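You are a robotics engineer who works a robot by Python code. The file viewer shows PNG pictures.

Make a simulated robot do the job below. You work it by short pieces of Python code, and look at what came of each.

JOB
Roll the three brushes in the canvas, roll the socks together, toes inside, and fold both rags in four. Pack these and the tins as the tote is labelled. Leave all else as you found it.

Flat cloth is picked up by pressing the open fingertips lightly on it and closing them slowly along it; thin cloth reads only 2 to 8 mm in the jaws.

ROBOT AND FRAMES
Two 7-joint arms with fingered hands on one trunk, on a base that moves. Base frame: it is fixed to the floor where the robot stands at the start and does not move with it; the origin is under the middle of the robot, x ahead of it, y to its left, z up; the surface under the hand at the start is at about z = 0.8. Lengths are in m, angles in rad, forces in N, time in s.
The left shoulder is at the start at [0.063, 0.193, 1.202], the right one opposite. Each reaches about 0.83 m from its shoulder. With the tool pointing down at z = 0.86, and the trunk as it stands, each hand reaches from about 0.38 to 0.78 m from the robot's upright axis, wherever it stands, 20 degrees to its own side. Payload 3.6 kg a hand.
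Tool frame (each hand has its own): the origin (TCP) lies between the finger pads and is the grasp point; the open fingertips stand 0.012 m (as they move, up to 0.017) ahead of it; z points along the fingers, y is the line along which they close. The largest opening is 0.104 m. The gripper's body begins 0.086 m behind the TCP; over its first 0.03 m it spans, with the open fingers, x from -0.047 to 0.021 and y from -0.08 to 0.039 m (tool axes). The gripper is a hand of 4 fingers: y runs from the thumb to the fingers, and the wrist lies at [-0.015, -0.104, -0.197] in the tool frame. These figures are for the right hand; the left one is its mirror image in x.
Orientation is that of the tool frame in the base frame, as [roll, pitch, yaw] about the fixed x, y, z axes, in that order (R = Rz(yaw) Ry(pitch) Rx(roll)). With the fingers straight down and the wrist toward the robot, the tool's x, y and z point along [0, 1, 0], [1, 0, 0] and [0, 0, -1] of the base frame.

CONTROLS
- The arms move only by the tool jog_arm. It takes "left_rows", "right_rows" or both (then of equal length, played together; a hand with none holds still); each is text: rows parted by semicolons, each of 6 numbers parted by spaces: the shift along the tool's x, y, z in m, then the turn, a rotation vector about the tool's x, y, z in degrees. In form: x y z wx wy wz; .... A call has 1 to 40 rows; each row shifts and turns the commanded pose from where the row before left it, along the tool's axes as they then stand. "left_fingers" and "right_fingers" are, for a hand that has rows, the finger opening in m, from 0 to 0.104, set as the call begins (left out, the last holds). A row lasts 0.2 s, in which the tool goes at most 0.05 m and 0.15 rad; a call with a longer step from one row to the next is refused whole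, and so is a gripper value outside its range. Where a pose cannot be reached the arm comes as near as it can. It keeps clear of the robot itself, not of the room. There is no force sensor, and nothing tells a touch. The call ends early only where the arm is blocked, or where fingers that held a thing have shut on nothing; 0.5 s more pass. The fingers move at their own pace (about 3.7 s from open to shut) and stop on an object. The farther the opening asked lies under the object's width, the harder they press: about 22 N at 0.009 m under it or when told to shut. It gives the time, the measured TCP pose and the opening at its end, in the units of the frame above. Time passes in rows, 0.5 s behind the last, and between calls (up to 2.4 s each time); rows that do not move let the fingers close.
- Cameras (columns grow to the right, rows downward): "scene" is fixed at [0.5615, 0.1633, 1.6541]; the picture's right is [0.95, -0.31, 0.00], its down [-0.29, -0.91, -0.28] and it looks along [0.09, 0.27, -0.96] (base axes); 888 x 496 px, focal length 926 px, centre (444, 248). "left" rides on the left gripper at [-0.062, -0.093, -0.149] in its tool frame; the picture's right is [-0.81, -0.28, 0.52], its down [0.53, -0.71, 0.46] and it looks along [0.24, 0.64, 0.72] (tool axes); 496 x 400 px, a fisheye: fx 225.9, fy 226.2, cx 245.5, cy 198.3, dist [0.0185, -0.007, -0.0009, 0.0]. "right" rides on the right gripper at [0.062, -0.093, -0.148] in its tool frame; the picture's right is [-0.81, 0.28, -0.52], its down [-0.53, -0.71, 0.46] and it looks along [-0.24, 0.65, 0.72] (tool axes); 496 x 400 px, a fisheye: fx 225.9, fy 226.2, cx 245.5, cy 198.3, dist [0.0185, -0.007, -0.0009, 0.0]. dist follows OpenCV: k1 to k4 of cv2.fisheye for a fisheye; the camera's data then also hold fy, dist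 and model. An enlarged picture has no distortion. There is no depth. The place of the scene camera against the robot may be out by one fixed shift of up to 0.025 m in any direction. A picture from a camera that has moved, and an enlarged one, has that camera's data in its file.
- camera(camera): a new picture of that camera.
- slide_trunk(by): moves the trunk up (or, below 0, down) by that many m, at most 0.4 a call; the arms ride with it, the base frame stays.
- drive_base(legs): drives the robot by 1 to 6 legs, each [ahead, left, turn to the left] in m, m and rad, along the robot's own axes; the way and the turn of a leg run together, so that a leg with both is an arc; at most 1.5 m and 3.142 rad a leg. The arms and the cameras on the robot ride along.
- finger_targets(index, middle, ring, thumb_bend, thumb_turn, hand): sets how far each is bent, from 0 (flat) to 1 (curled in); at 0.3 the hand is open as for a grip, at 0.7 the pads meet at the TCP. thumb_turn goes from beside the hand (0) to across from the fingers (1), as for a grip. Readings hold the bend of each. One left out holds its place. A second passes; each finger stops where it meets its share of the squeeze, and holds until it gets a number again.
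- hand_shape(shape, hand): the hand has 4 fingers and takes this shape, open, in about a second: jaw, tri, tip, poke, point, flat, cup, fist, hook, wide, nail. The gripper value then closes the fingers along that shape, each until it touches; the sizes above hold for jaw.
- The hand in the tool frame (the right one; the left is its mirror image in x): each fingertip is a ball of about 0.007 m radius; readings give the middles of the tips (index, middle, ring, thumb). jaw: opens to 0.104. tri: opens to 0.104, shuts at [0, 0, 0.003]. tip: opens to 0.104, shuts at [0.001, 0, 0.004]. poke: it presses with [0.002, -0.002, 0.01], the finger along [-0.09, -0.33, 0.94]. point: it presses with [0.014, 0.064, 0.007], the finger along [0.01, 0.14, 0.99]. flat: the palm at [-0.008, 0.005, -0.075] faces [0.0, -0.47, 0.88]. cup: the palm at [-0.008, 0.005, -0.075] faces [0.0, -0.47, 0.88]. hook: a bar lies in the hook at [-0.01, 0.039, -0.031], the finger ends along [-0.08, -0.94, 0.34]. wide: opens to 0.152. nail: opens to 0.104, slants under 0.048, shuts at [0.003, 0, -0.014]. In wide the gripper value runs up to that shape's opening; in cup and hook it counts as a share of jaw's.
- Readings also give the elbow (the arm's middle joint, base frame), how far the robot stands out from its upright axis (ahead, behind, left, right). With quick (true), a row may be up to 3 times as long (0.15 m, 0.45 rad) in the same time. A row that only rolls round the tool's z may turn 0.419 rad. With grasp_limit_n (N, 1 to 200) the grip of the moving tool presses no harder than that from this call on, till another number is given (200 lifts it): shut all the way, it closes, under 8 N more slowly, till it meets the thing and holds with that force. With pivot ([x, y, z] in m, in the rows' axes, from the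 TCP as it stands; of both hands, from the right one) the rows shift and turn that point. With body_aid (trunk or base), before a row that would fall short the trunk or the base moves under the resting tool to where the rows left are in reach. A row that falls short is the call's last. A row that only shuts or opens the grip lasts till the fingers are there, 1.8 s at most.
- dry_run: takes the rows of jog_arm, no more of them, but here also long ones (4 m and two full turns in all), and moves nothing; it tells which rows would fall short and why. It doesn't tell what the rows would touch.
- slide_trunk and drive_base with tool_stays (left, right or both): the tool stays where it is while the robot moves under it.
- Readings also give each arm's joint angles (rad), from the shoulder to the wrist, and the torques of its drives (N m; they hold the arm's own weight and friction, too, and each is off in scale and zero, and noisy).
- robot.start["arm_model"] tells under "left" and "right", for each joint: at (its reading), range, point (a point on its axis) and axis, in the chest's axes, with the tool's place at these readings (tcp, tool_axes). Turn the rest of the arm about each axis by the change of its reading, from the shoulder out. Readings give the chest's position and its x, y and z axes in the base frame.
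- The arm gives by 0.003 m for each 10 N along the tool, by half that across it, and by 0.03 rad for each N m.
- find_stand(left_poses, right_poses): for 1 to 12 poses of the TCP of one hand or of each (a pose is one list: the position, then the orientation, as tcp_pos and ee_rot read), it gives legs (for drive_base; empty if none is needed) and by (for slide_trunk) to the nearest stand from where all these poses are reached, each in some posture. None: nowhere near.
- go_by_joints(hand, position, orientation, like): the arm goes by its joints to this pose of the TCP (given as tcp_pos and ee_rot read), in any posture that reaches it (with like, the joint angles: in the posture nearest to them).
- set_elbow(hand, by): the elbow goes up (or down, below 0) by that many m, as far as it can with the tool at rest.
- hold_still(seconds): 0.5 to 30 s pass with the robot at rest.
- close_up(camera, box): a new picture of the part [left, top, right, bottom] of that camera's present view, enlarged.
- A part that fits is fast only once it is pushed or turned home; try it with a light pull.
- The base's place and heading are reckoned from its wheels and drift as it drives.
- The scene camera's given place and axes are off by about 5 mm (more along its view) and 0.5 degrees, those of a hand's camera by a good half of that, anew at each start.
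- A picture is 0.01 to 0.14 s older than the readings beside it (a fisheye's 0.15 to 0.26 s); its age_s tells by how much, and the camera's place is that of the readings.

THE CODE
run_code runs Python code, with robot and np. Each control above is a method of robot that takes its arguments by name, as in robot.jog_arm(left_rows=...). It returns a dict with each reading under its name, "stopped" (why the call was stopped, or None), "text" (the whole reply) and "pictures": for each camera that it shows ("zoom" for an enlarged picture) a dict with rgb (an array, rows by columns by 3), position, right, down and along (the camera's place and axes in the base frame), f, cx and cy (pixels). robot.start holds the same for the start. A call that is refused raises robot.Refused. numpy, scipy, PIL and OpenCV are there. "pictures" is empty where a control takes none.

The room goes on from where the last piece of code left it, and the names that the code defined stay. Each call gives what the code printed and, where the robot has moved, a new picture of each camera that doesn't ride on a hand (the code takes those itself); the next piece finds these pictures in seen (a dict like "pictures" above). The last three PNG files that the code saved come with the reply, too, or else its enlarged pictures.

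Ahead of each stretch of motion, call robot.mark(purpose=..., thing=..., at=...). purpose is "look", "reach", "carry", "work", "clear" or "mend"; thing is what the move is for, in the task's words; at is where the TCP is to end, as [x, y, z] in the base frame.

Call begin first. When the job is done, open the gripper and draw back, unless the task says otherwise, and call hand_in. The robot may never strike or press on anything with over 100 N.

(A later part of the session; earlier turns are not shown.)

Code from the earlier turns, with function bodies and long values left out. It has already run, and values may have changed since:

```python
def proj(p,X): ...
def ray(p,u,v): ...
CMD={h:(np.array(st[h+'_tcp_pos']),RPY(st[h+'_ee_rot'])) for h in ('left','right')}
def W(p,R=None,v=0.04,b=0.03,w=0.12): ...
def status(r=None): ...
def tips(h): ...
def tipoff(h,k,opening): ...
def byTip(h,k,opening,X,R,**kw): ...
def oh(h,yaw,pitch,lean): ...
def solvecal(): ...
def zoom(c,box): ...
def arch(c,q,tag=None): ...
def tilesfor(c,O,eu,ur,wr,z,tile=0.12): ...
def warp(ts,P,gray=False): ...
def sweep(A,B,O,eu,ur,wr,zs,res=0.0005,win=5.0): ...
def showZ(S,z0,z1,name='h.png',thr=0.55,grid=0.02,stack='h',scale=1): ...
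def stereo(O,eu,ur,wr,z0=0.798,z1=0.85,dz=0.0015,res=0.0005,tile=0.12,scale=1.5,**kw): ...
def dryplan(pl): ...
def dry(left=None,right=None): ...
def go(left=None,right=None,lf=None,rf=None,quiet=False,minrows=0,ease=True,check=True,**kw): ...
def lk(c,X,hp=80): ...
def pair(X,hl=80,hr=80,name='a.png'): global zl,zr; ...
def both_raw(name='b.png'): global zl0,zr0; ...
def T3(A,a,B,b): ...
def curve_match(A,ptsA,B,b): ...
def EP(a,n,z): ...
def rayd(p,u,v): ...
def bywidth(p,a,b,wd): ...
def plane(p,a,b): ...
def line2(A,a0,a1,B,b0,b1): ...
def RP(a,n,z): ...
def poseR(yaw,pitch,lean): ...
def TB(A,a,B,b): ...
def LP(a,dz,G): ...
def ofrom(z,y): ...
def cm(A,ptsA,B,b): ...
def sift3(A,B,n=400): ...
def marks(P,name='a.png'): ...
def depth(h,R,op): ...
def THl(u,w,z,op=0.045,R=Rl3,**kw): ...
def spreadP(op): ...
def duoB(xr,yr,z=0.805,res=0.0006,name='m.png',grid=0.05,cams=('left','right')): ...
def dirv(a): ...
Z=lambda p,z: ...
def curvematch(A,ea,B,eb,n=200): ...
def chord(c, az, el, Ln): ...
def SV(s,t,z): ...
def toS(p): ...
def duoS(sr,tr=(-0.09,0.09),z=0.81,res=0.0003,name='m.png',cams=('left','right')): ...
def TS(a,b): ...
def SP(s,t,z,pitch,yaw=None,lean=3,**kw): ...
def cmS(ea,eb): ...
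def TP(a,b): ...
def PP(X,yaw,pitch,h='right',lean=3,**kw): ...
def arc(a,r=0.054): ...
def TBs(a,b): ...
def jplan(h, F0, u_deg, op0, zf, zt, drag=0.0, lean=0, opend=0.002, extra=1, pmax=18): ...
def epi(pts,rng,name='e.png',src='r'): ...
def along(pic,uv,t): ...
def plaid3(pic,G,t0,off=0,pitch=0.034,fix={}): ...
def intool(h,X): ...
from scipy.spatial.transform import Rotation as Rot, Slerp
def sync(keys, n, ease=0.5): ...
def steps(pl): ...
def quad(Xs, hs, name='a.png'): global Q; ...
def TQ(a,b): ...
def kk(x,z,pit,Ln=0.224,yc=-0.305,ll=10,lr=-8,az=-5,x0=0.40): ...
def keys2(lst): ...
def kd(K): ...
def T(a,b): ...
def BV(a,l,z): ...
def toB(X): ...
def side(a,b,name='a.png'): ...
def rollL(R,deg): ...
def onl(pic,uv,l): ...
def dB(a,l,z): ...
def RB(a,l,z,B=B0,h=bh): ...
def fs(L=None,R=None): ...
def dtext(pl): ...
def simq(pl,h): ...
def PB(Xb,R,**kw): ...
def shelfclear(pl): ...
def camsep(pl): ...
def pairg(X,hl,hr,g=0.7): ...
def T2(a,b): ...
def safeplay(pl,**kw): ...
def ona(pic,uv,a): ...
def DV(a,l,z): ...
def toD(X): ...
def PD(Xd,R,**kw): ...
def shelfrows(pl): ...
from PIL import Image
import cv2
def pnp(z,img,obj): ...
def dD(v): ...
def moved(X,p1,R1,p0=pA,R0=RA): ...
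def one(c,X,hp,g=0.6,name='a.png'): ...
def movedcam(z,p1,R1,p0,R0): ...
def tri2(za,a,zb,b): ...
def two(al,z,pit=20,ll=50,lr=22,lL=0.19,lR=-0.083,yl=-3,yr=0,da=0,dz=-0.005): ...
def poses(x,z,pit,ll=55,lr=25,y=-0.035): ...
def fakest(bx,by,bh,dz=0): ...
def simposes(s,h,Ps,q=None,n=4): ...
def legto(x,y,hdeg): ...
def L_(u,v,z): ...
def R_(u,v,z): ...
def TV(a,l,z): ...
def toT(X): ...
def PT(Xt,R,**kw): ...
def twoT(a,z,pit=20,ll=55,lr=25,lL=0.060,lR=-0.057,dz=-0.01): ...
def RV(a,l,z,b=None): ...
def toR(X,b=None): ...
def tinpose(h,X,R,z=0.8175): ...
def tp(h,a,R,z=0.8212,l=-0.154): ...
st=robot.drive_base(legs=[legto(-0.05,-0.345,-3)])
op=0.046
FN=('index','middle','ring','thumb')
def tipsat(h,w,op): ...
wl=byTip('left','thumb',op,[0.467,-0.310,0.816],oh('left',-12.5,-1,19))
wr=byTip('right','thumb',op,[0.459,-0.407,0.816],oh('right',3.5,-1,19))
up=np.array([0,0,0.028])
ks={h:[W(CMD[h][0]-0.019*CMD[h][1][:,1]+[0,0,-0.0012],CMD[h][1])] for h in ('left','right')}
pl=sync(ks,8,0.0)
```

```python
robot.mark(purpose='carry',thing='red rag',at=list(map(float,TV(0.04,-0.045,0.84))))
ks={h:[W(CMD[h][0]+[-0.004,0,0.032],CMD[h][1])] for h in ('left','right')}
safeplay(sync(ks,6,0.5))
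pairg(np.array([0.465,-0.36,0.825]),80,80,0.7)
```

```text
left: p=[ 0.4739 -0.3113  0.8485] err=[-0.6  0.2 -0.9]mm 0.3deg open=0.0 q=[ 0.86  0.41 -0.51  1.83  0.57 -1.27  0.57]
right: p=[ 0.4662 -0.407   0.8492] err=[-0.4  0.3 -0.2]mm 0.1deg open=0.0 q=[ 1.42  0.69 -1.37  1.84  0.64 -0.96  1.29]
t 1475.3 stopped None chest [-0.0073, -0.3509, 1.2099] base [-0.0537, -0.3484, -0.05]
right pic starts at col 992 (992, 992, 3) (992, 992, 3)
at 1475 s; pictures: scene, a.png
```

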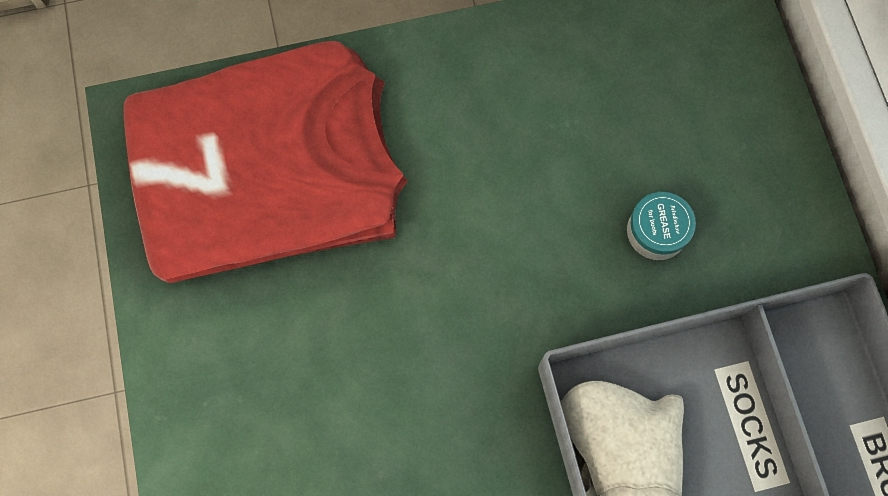

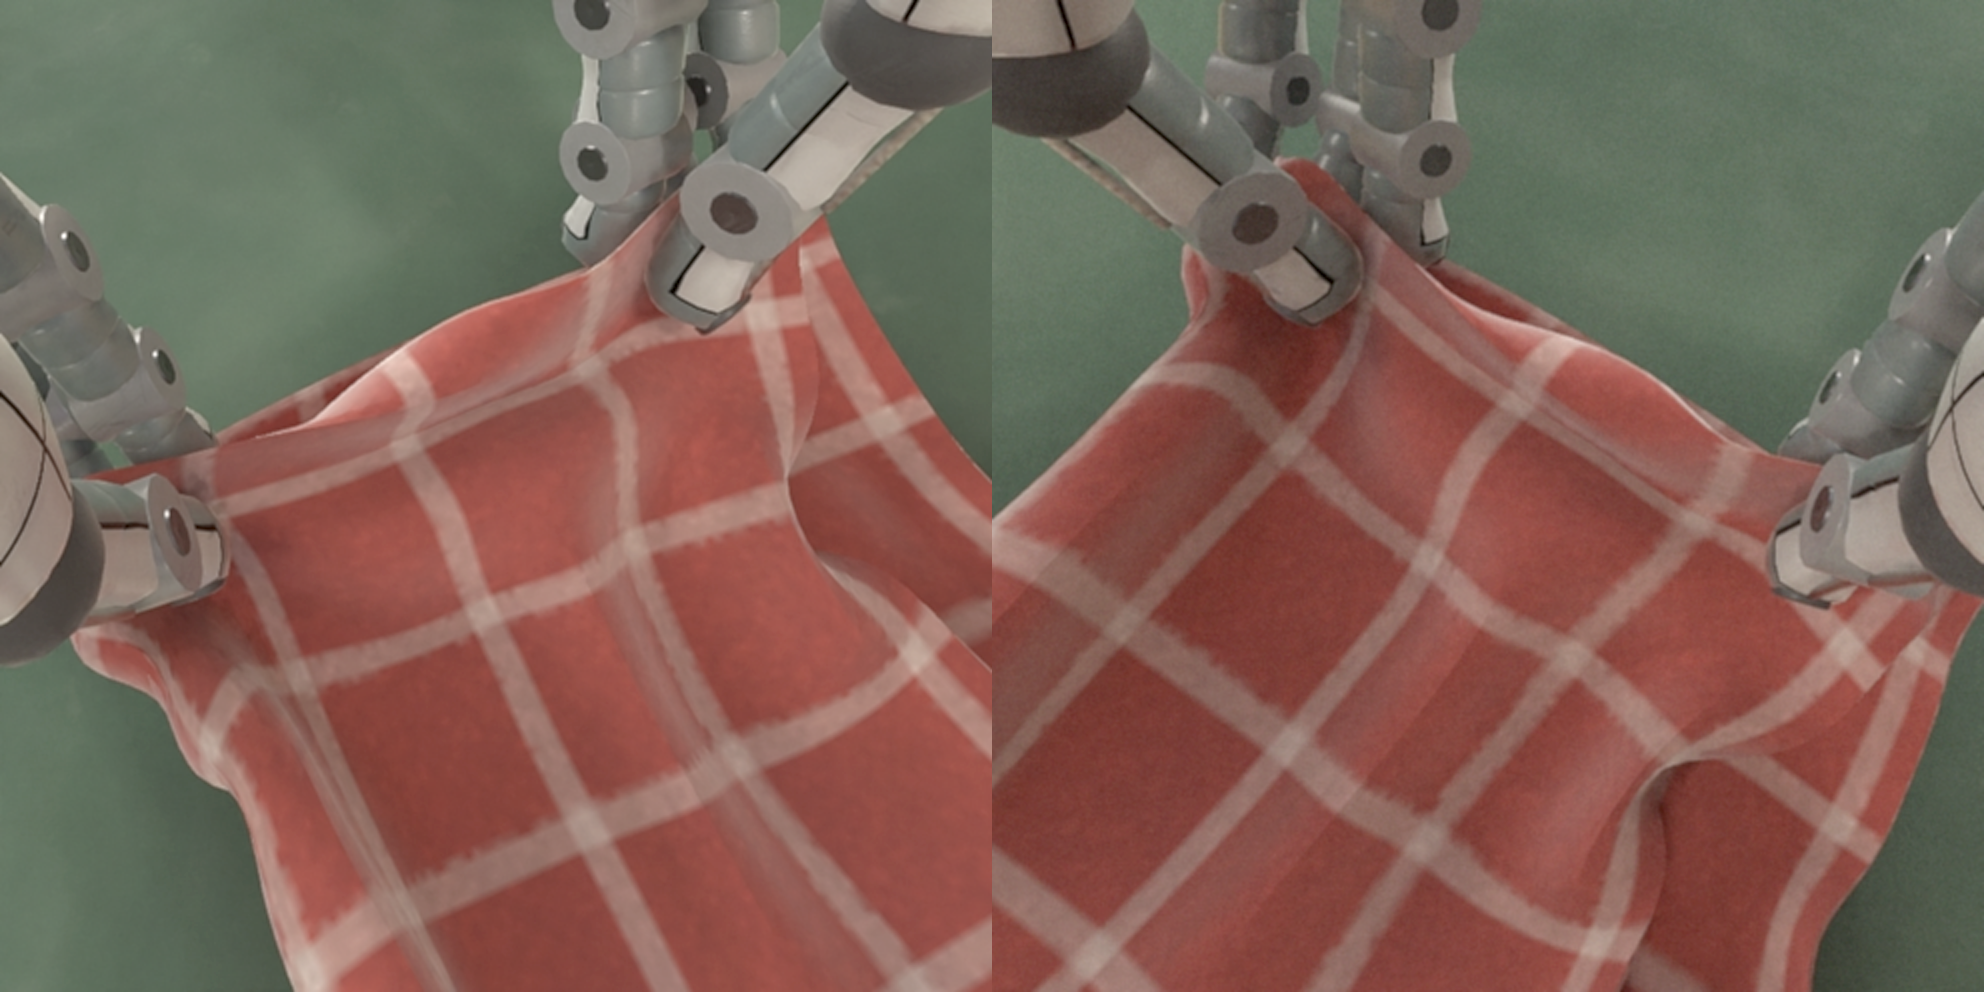

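```python
X,e=TBs((303,402),(1575,335)); print(np.round(X,4),e)
for z in (0.81,0.825,0.84): print(z,R_(1750,443,z),R_(1480,280,z),L_(260,415,z))
zl=lk('left',np.array([0.475,-0.40,0.84]),36); zr=lk('right',np.array([0.47,-0.41,0.84]),50)
im=np.hstack([cv2.resize((255*(z['rgb']/255.)**0.55).astype(np.uint8),(992,992),interpolation=cv2.INTER_CUBIC) for z in (zl,zr)]); Image.fromarray(im).save('a.png')
print(st['right_fingertips'],st['left_fingertips'],st['right_bend'],st['left_bend'])
```

```text
[ 0.4892 -0.3494  0.8199] [0.0009 0.0009]
0.81 [ 0.4899 -0.3894  0.81  ] [ 0.4988 -0.3231  0.81  ] [ 0.4962 -0.3429  0.81  ]
0.825 [ 0.4814 -0.3903  0.825 ] [ 0.4897 -0.3288  0.825 ] [ 0.4879 -0.34    0.825 ]
0.84 [ 0.4729 -0.3911  0.84  ] [ 0.4806 -0.3345  0.84  ] [ 0.4796 -0.3371  0.84  ]
[[0.0044, 0.0046, 0.0037], [-0.0121, 0.0036, 0.0058], [-0.0266, 0.0002, 0.0001], [-0.0015, -0.0101, 0.0039]] [[-0.0069, 0.0049, 0.004], [0.0099, 0.0051, 0.0051], [0.0283, -0.0002, 0.0002], [-0.0019, -0.0097, 0.0031]] [0.68, 0.7, 0.72, 0.7, 1.0] [0.7, 0.7, 0.72, 0.7, 1.0]
at 1475 s; pictures: a.png
```

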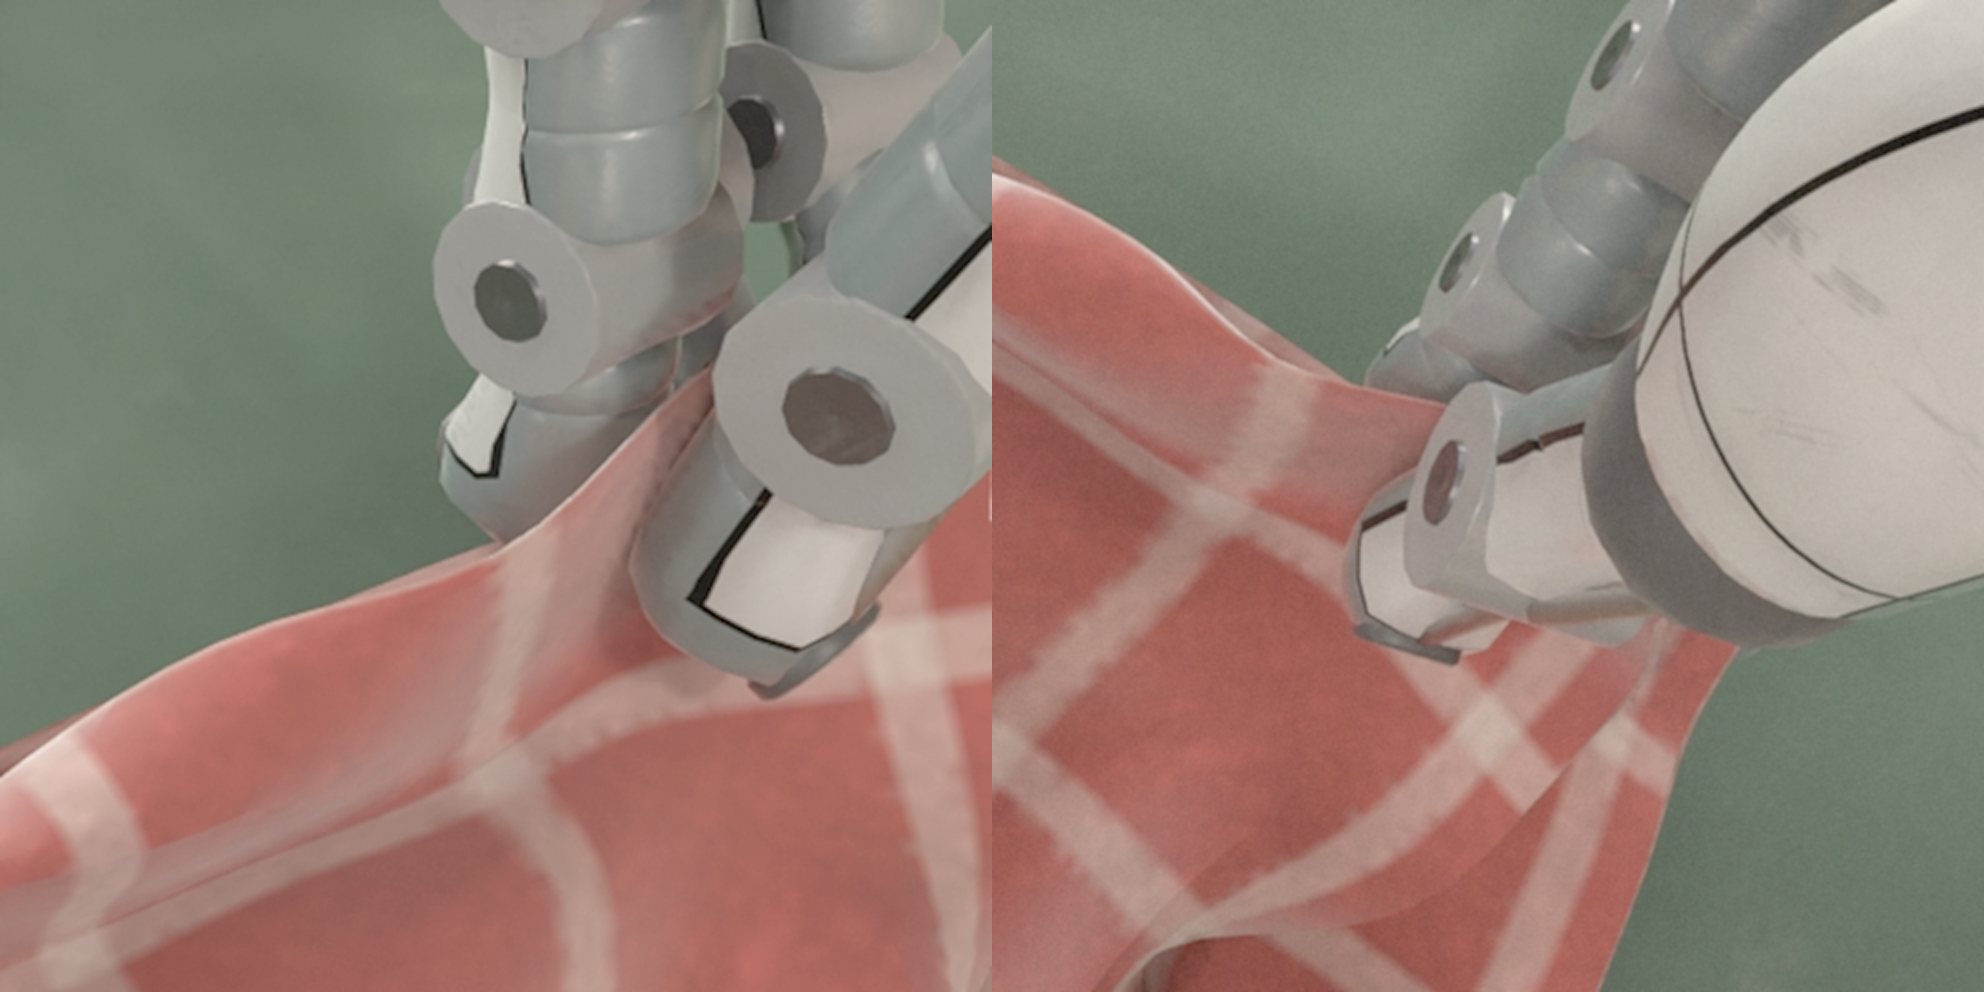

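```python
robot.mark(purpose='mend',thing='red rag',at=[0.46,-0.43,0.88])
pr,Rr_=CMD['right']; pl_,Rl_=CMD['left']
L=[W(pl_,Rl_),W([0.468,-0.318,0.875],oh('left',-10,0,19)),W([0.448,-0.335,0.95],oh('left',-5,3,22))]
R=[W(pr+[0.0,0,-0.012],Rr_),W([0.478,-0.45,0.865],oh('right',6,0,30)),W([0.475,-0.52,0.905],oh('right',15,3,55))]
pl=sync({'left':L,'right':R},18,0.3); print(dtext(pl),camsep(pl),shelfrows(pl).min())
safeplay(pl,rf=0.065)
pairg(np.array([0.44,-0.39,0.88]),85,85,0.6)
```

```text
['every row is in reach'] 0.10090006365795846 0.174
left: p=[ 0.448  -0.3347  0.9498] err=[ 0.   0.3 -0.2]mm 0.3deg open=0.0 q=[ 0.91  0.36 -0.49  2.13  0.46 -1.54  0.83]
right: p=[ 0.4743 -0.5211  0.9045] err=[-0.7 -1.1 -0.5]mm 0.3deg open=0.0651 q=[ 1.22  0.94 -1.03  1.44  2.26 -0.71 -0.21]
t 1479.8 stopped None chest [-0.0074, -0.3509, 1.2101] base [-0.0537, -0.3484, -0.05]
right pic starts at col 992 (992, 992, 3) (992, 992, 3)
at 1480 s; pictures: scene, a.png
```

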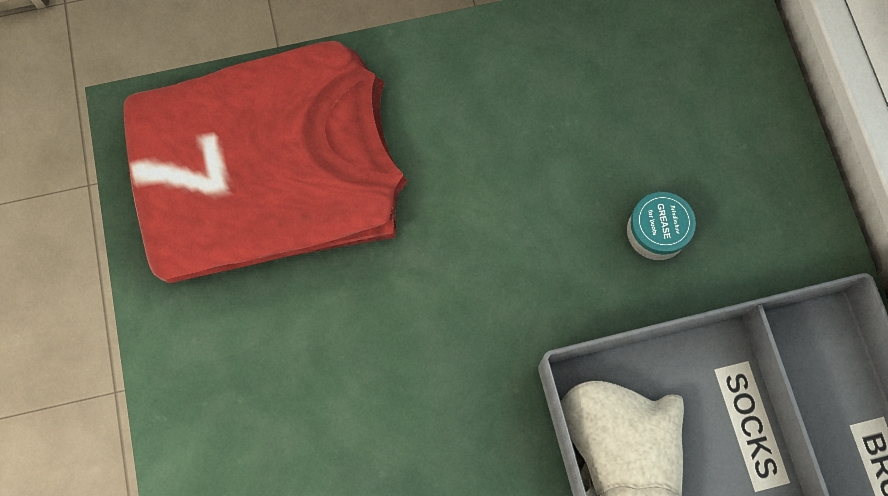

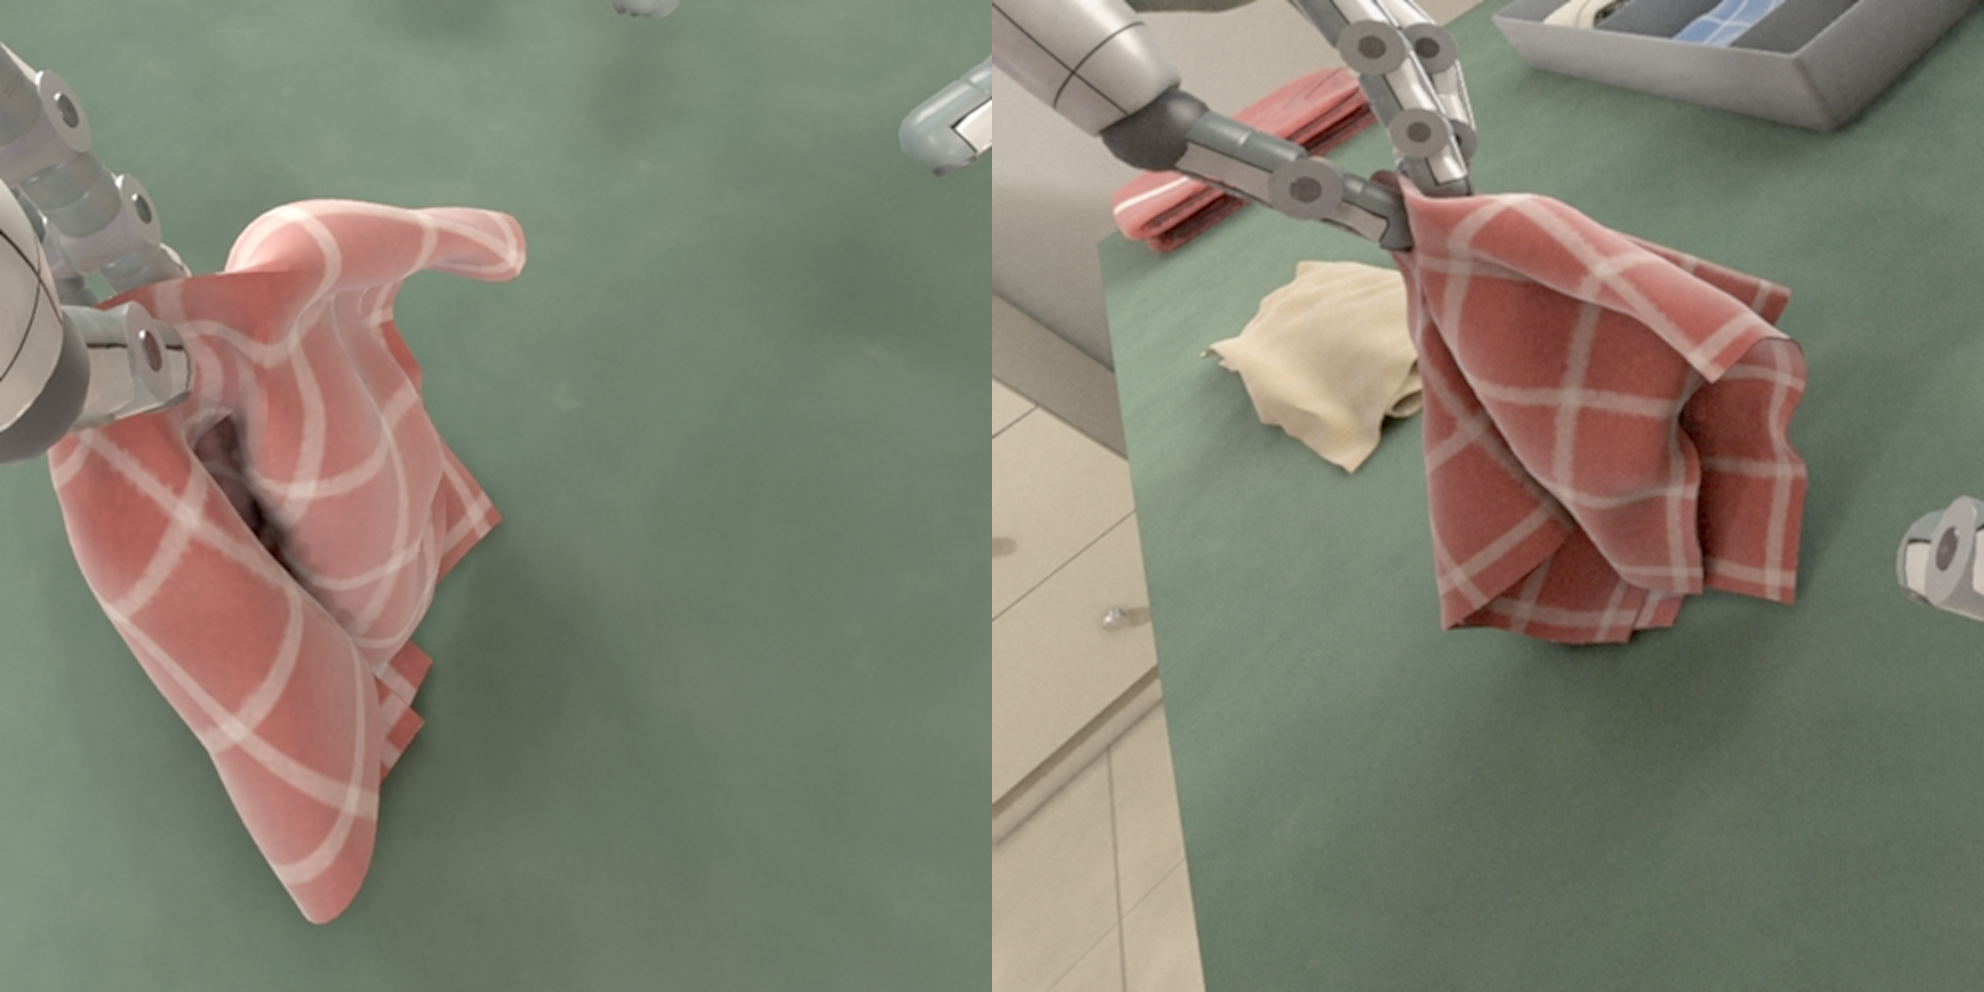

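```python
for nm,a,b in (('M',(522,245),(1765,340)),('Mtop',(500,280),(1710,381)),('N',(320,922),(1447,628)),('L2c',(502,520),(1795,603)),('L3c',(432,660),(1677,622)),('L4c',(425,720),(1628,641))):
    X,e=TBs(a,b); print(nm,np.round(X,4),np.round(e[0],4))
Mp=CMD['left'][0]+CMD['left'][1][:,2]*0.0035
d=ray(zr,(1790-992)/2,288/2); d/=np.linalg.norm(d)
for t in np.arange(0.26,0.40,0.015):
    X=zr['position']+t*d; print(round(t,3),np.round(X,4),round(np.linalg.norm(X-Mp),3),np.round(np.ravel(proj(zl,X))[:2]*2))
zrA=zr
```

```text
M [ 0.4635 -0.4371  0.8911] 0.0047
Mtop [ 0.4526 -0.4262  0.8899] 0.0002
N [ 0.3634 -0.3256  0.829 ] 0.0004
L2c [ 0.4278 -0.419   0.8002] 0.0007
L3c [ 0.404  -0.3804  0.7998] 0.0008
L4c [ 0.3916 -0.3705  0.803 ] 0.0005
0.26 [ 0.4841 -0.4328  0.8955] 0.115 [452. 169.]
0.275 [ 0.489  -0.4213  0.8871] 0.112 [402. 192.]
0.29 [ 0.4939 -0.4099  0.8788] 0.11 [356. 214.]
0.305 [ 0.4989 -0.3984  0.8705] 0.111 [312. 234.]
0.32 [ 0.5038 -0.387   0.8621] 0.113 [271. 253.]
0.335 [ 0.5087 -0.3756  0.8538] 0.118 [232. 271.]
0.35 [ 0.5137 -0.3641  0.8454] 0.124 [195. 289.]
0.365 [ 0.5186 -0.3527  0.8371] 0.131 [160. 305.]
0.38 [ 0.5235 -0.3412  0.8287] 0.14 [127. 320.]
0.395 [ 0.5284 -0.3298  0.8204] 0.15 [ 95. 335.]
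at 1480 s; pictures: none, as the robot has not moved
```

```python
L=[W([0.452,-0.33,1.005],oh('left',-42,25,22))]
R=[W([0.46,-0.52,0.935],oh('right',15,-3,62))]
pl=sync({'left':L,'right':R},11,0.5); print(dtext(pl),camsep(pl),shelfrows(pl).min())
safeplay(pl,rf=0.085)
pairg(np.array([0.44,-0.38,0.92]),85,80,0.6)
```

```text
['every row is in reach'] 0.3195887234635327 0.172
left: p=[ 0.4527 -0.3304  1.005 ] err=[ 0.7 -0.4  0. ]mm 0.1deg open=0.0 q=[ 0.92  0.55 -0.35  2.    1.2  -1.1   0.03]
right: p=[ 0.4598 -0.5211  0.9342] err=[-0.2 -1.1 -0.8]mm 0.2deg open=0.084 q=[ 1.23  0.99 -1.02  1.48  2.33 -0.78 -0.08]
t 1482.7 stopped None chest [-0.0073, -0.3509, 1.2101] base [-0.0537, -0.3484, -0.05]
right pic starts at col 992 (992, 992, 3) (992, 992, 3)
at 1483 s; pictures: scene, a.png
```

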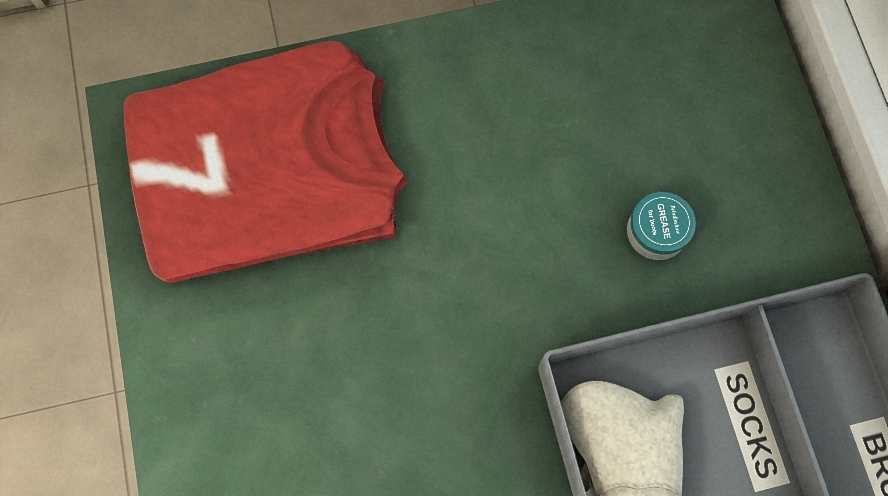

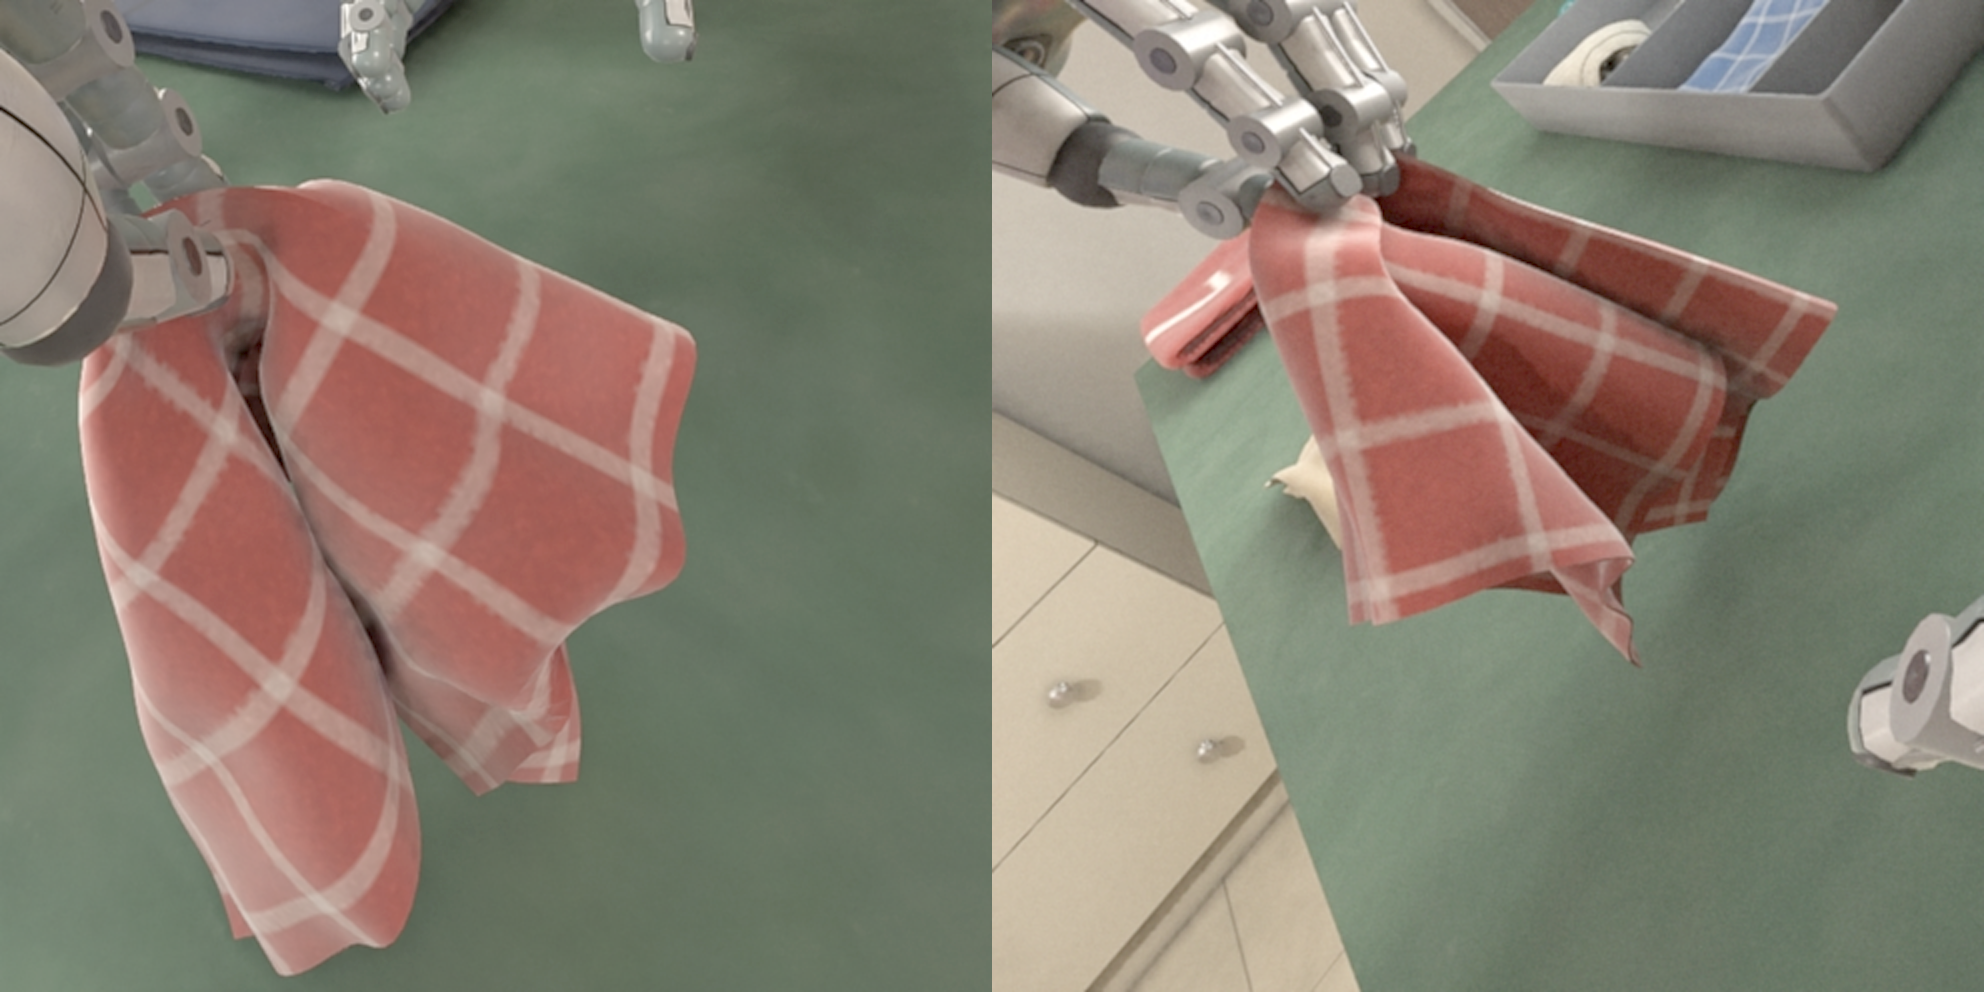

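```python
for nm,a,b in (('M',(692,335),(1362,623)),('Ms',(662,335),(1375,585)),('L1e',(680,575),(1632,545)),('L2c',(577,781),(1641,668))):
    X,e=TBs(a,b); print(nm,np.round(X,4),np.round(e[0],4))
Mp=CMD['left'][0]+CMD['left'][1][:,2]*0.0035
d=ray(zr,(1837-992)/2,305/2); d/=np.linalg.norm(d)
for t in np.arange(0.26,0.40,0.015):
    X=zr['position']+t*d; print(round(t,3),np.round(X,4),round(np.linalg.norm(X-Mp),3),np.round(np.ravel(proj(zl,X))[:2]*2))
img=[((u-992)/2,v/2) for u,v in ((1815,298),(1700,267),(1585,236),(1765,378),(1678,307))]
print(np.round(tips('left'),4))
```

```text
M [ 0.3756 -0.3934  0.9462] 0.0001
Ms [ 0.3817 -0.39    0.9476] 0.0011
L1e [ 0.3989 -0.3791  0.8862] 0.022
L2c [ 0.3942 -0.3462  0.8379] 0.0004
0.26 [ 0.4877 -0.4446  0.9245] 0.141 [350. 185.]
0.275 [ 0.4927 -0.4331  0.9162] 0.139 [325. 223.]
0.29 [ 0.4977 -0.4216  0.908 ] 0.138 [300. 260.]
0.305 [ 0.5027 -0.4101  0.8998] 0.138 [275. 298.]
0.32 [ 0.5077 -0.3986  0.8915] 0.141 [250. 337.]
0.335 [ 0.5127 -0.3871  0.8833] 0.144 [225. 375.]
0.35 [ 0.5177 -0.3756  0.8751] 0.149 [200. 414.]
0.365 [ 0.5226 -0.3641  0.8669] 0.156 [175. 452.]
0.38 [ 0.5276 -0.3526  0.8586] 0.163 [149. 491.]
0.395 [ 0.5326 -0.3411  0.8504] 0.172 [124. 530.]
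[[ 0.4511 -0.3396  1.0061]
 [ 0.4622 -0.3288  0.9999]
 [ 0.4734 -0.3139  0.9951]
 [ 0.4461 -0.3262  0.9985]]
at 1483 s; pictures: none, as the robot has not moved
```

```python
zrA=zr
def RfromYZ(y,z):
    y=np.array(y,float); y/=np.linalg.norm(y); z=np.array(z,float); z-=y*(z@y); z/=np.linalg.norm(z); return np.c_[np.cross(y,z),y,z]
Rg=RfromYZ([0.94,-0.08,-0.31],[-0.12,0.78,-0.6]); print(Rg.round(2))
vv=np.array([-0.16,0.69,-0.67]); uu=np.array([-0.23,-0.70,-0.66])
mid=np.array([0.4425,-0.3835,0.941])+0.006*uu
tcp=mid+0.026*vv
pre=tcp-0.06*Rg[:,2]
pl=sync({'right':[W(pre,Rg),W(tcp,Rg)]},16); print(dtext(pl),camsep(pl),shelfrows(pl).min()); print(simq(pl,'right')[[7,15]].round(2))
pl=sync({'right':[W(pre,Rg)]},9)
robot.mark(purpose='reach',thing='red rag',at=list(map(float,tcp)))
st=robot.hand_shape(shape='wide',hand='right'); print(st['right_fingertips'],st['right_opening'])
safeplay(pl)
pairg(np.array([0.44,-0.39,0.93]),95,110,0.6)
```

```text
[[ 0.29  0.95 -0.13]
 [ 0.61 -0.08  0.79]
 [ 0.74 -0.31 -0.6 ]]
['every row is in reach'] 0.2192696431065377 0.166
[[ 1.59  0.95 -1.39  1.96  1.22 -0.67  1.51  0.    0.  ]
 [ 1.5   0.82 -1.41  1.95  0.98 -0.68  1.69  0.    0.  ]]
[[0.0065, 0.0811, -0.0131], [-0.0101, 0.0799, -0.0108], [-0.0278, 0.0788, -0.0134], [-0.0013, -0.0832, -0.0136]] 0.1499
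left: p=[ 0.4527 -0.3303  1.005 ] err=[ 0.7 -0.3  0. ]mm 0.2deg open=0.0 q=[ 0.93  0.55 -0.35  2.    1.2  -1.1   0.03]
right: p=[ 0.4447 -0.418   0.9555] err=[-0.1 -1.  -0.2]mm 0.0deg open=0.1518 q=[ 1.7   0.96 -1.53  1.96  1.23 -0.61  1.54]
t 1487.3 stopped None chest [-0.0071, -0.3508, 1.2093] base [-0.0537, -0.3484, -0.05]
right pic starts at col 992 (992, 992, 3) (992, 992, 3)
at 1487 s; pictures: scene, a.png
```

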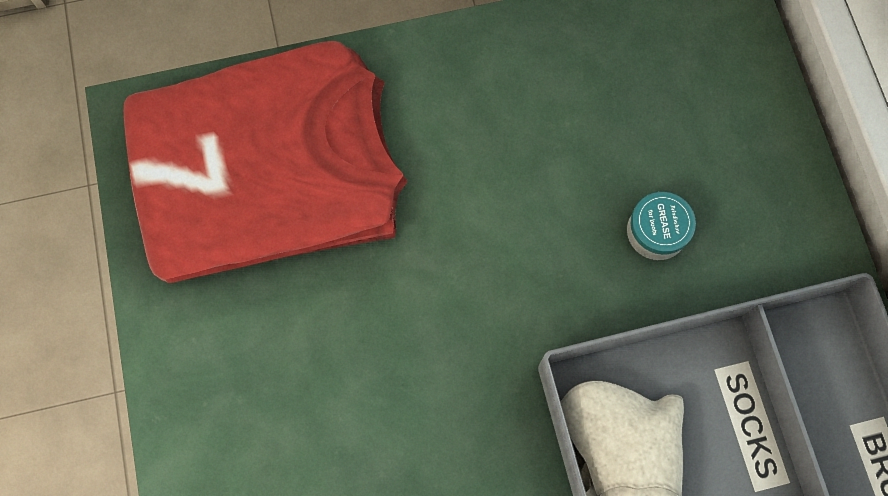

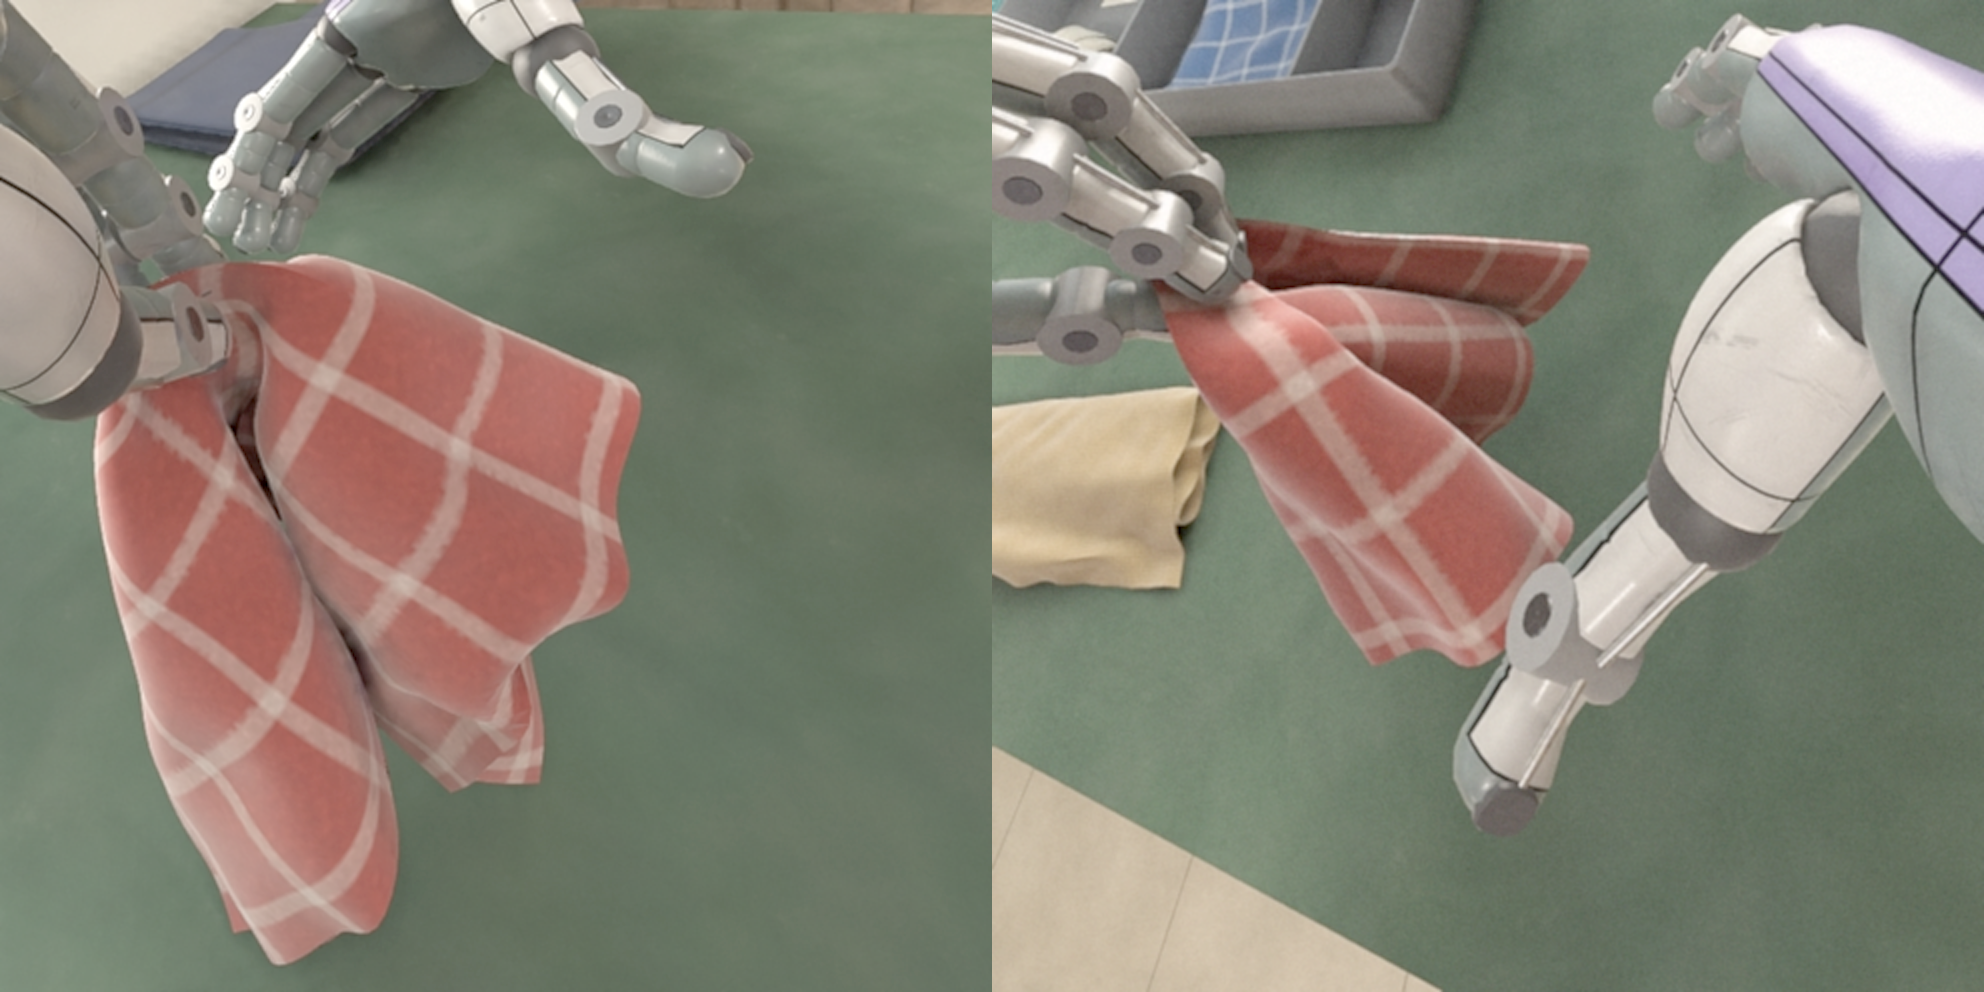

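```python
def TRR(a,b): 
    X,e=tri2(zrA,((a[0]-992)/2,a[1]/2),zr,((b[0]-992)/2,b[1]/2)); return X,e
PTS={}
for nm,a,b in (("M'",(1837,305),(1588,250)),("M's1",(1815,298),(1568,247)),("M's2",(1700,267),(1490,243)),("M's3",(1585,236),(1402,238)),("M'low",(1765,378),(1538,305)),
   ('M',(1360,622),(1372,665)),('Mx',(1375,585),(1465,637)),('Mx2',(1347,440),(1383,517)),('Mx3',(1322,288),(1300,383)),('L2a',(1538,548),(1552,515)),('mid',(1712,375),(1520,335)),('mid2',(1605,333),(1450,327))):
    X,e=TRR(a,b); PTS[nm]=X; print(nm,np.round(X,4),round(e,4),np.round(intool('right',X),4))
X,e=TBs((640,392),(1372,665)); print('M lr',np.round(X,4),e,np.round(intool('right',X),4))
X,e=TBs((612,392),(1380,635)); print('M lr2',np.round(X,4),e,np.round(intool('right',X),4))
print('pinch',np.round(intool('right',Mp),4))
```

```text
M' [ 0.5136 -0.3816  0.8789] 0.0029 [-0.0146  0.0862  0.0651]
M's1 [ 0.513  -0.3749  0.8833] 0.002 [-0.0075  0.0837  0.0678]
M's2 [ 0.4994 -0.3601  0.9162] 0.0004 [0.0217 0.0594 0.0614]
M's3 [ 0.4874 -0.346   0.9459] 0.0028 [0.0487 0.0376 0.0563]
M'low [ 0.4899 -0.3599  0.8724] 0.0052 [-0.0131  0.064   0.0892]
M [ 0.3705 -0.3518  0.9268] 0.0014 [-0.0033 -0.0665  0.0786]
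Mx [ 0.3819 -0.3911  0.9484] 0.002 [-0.0081 -0.0594  0.0331]
Mx2 [ 0.4044 -0.3772  0.9698] 0.0009 [ 0.0228 -0.0459  0.0282]
Mx3 [ 0.4291 -0.3653  0.9939] 0.0006 [ 0.055  -0.031   0.0198]
L2a [ 0.4086 -0.3999  0.9259] 0.004 [-0.0221 -0.0263  0.0362]
mid [ 0.4747 -0.3635  0.8912] 0.0015 [-0.0059  0.0441  0.0771]
mid2 [ 0.4656 -0.3561  0.9255] 0.0002 [0.0211 0.0242 0.0635]
M lr [ 0.3728 -0.3774  0.963 ] [0.0014 0.0014] [ 0.0083 -0.0737  0.0363]
M lr2 [ 0.3784 -0.377   0.9614] [0.0016 0.0016] [ 0.009  -0.0679  0.0368]
pinch [ 0.0882 -0.0144  0.0382]
at 1487 s; pictures: none, as the robot has not moved
```

```python
import time, inspect
status()
```

```text
left: p=[ 0.4527 -0.3303  1.005 ] err=[ 0.7 -0.3  0. ]mm 0.2deg open=0.0 q=[ 0.93  0.55 -0.35  2.    1.2  -1.1   0.03]
right: p=[ 0.4447 -0.418   0.9555] err=[-0.1 -1.  -0.2]mm 0.0deg open=0.1518 q=[ 1.7   0.96 -1.53  1.96  1.23 -0.61  1.54]
t 1487.3 stopped None chest [-0.0071, -0.3508, 1.2093] base [-0.0537, -0.3484, -0.05]
at 1487 s; pictures: none, as the robot has not moved
```

```python
both_raw()
```

```text
at 1487 s; pictures: b.png
```

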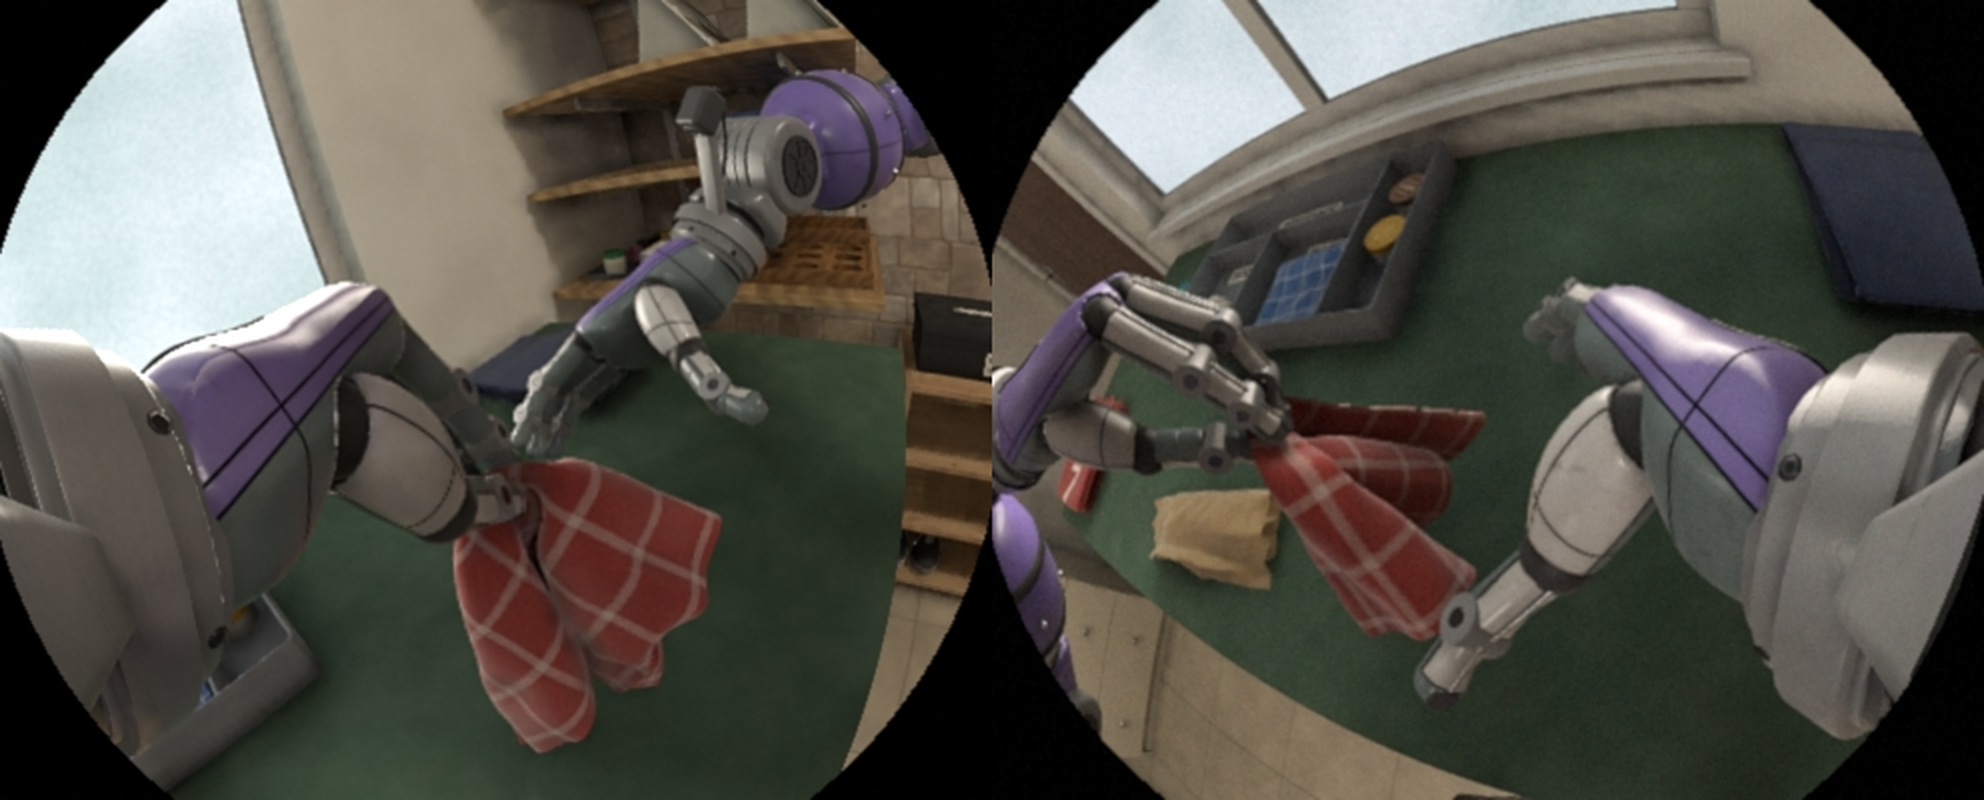

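```python
p0,R0=CMD['right']
Rt=R0@Rot.from_euler('x',14,degrees=True).as_matrix()
cen=p0+R0@np.array([0.022,0.008,0.045])
pin=cen+Rt@np.array([0,0.002,0.037])
pmid=cen+Rt@np.array([0,0.002,-0.022])
print('cen',cen,'pin',pin, 'Rt',Rt.round(2))
for nm,X in [('M',(0,-0.067,0.035)),('c1',(0.023,-0.046,0.028)),('c2',(0.055,-0.031,0.02)),('edge',(-0.003,-0.067,0.079)),("M'",(-0.015,0.086,0.065)),('d1',(0.022,0.059,0.061)),('d2',(0.049,0.038,0.056)),('L',(0.088,-0.014,0.038))]:
    Xb=p0+R0@np.array(X); print(nm,(Rt.T@(Xb-pin)).round(3))
print('left tips in new tool',((tips('left')-pin)@Rt).round(3))
print(st['right_fingertips'])
pl=sync({'right':[W(pmid,Rt),W(pin,Rt)]},9)
steps(pl); print(dtext(pl)); print(simq(pl,'right').round(2)[[0,4,-1]]); print(camsep(pl))
print('tips z',(pin+np.array(st['right_fingertips'])@Rt.T).round(3))
```

```text
cen [ 0.45298109 -0.36878425  0.94232182] pin [ 0.44156257 -0.33955819  0.92261256] Rt [[ 0.29  0.89 -0.36]
 [ 0.61  0.11  0.78]
 [ 0.74 -0.45 -0.51]]
M [-0.022 -0.077 -0.029]
c1 [ 0.001 -0.059 -0.04 ]
c2 [ 0.033 -0.046 -0.052]
edge [-0.025 -0.067  0.014]
M' [-0.037  0.079 -0.036]
d1 [-0.     0.051 -0.034]
d2 [ 0.027  0.03  -0.034]
L [ 0.066 -0.025 -0.038]
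left tips in new tool [[ 0.064 -0.029 -0.046]
 [ 0.07  -0.015 -0.038]
 [ 0.078 -0.001 -0.028]
 [ 0.065 -0.029 -0.03 ]]
[[0.0058, 0.082, -0.0152], [-0.011, 0.0828, -0.0126], [-0.028, 0.0835, -0.0164], [-0.0004, -0.0839, -0.0154]]
right max step 0.0153 max rot 0.067
['every row is in reach']
[[ 1.71  0.93 -1.53  1.92  1.33 -0.61  1.45  0.    0.  ]
 [ 1.68  0.76 -1.46  1.66  1.75 -0.73  1.05  0.    0.  ]
 [ 1.65  0.7  -1.53  1.71  1.58 -0.63  1.22  0.    0.  ]]
0.22105276062951637
tips z [[ 0.521 -0.339  0.898]
 [ 0.516 -0.347  0.884]
 [ 0.513 -0.36   0.873]
 [ 0.373 -0.361  0.968]]
at 1487 s; pictures: scene
```

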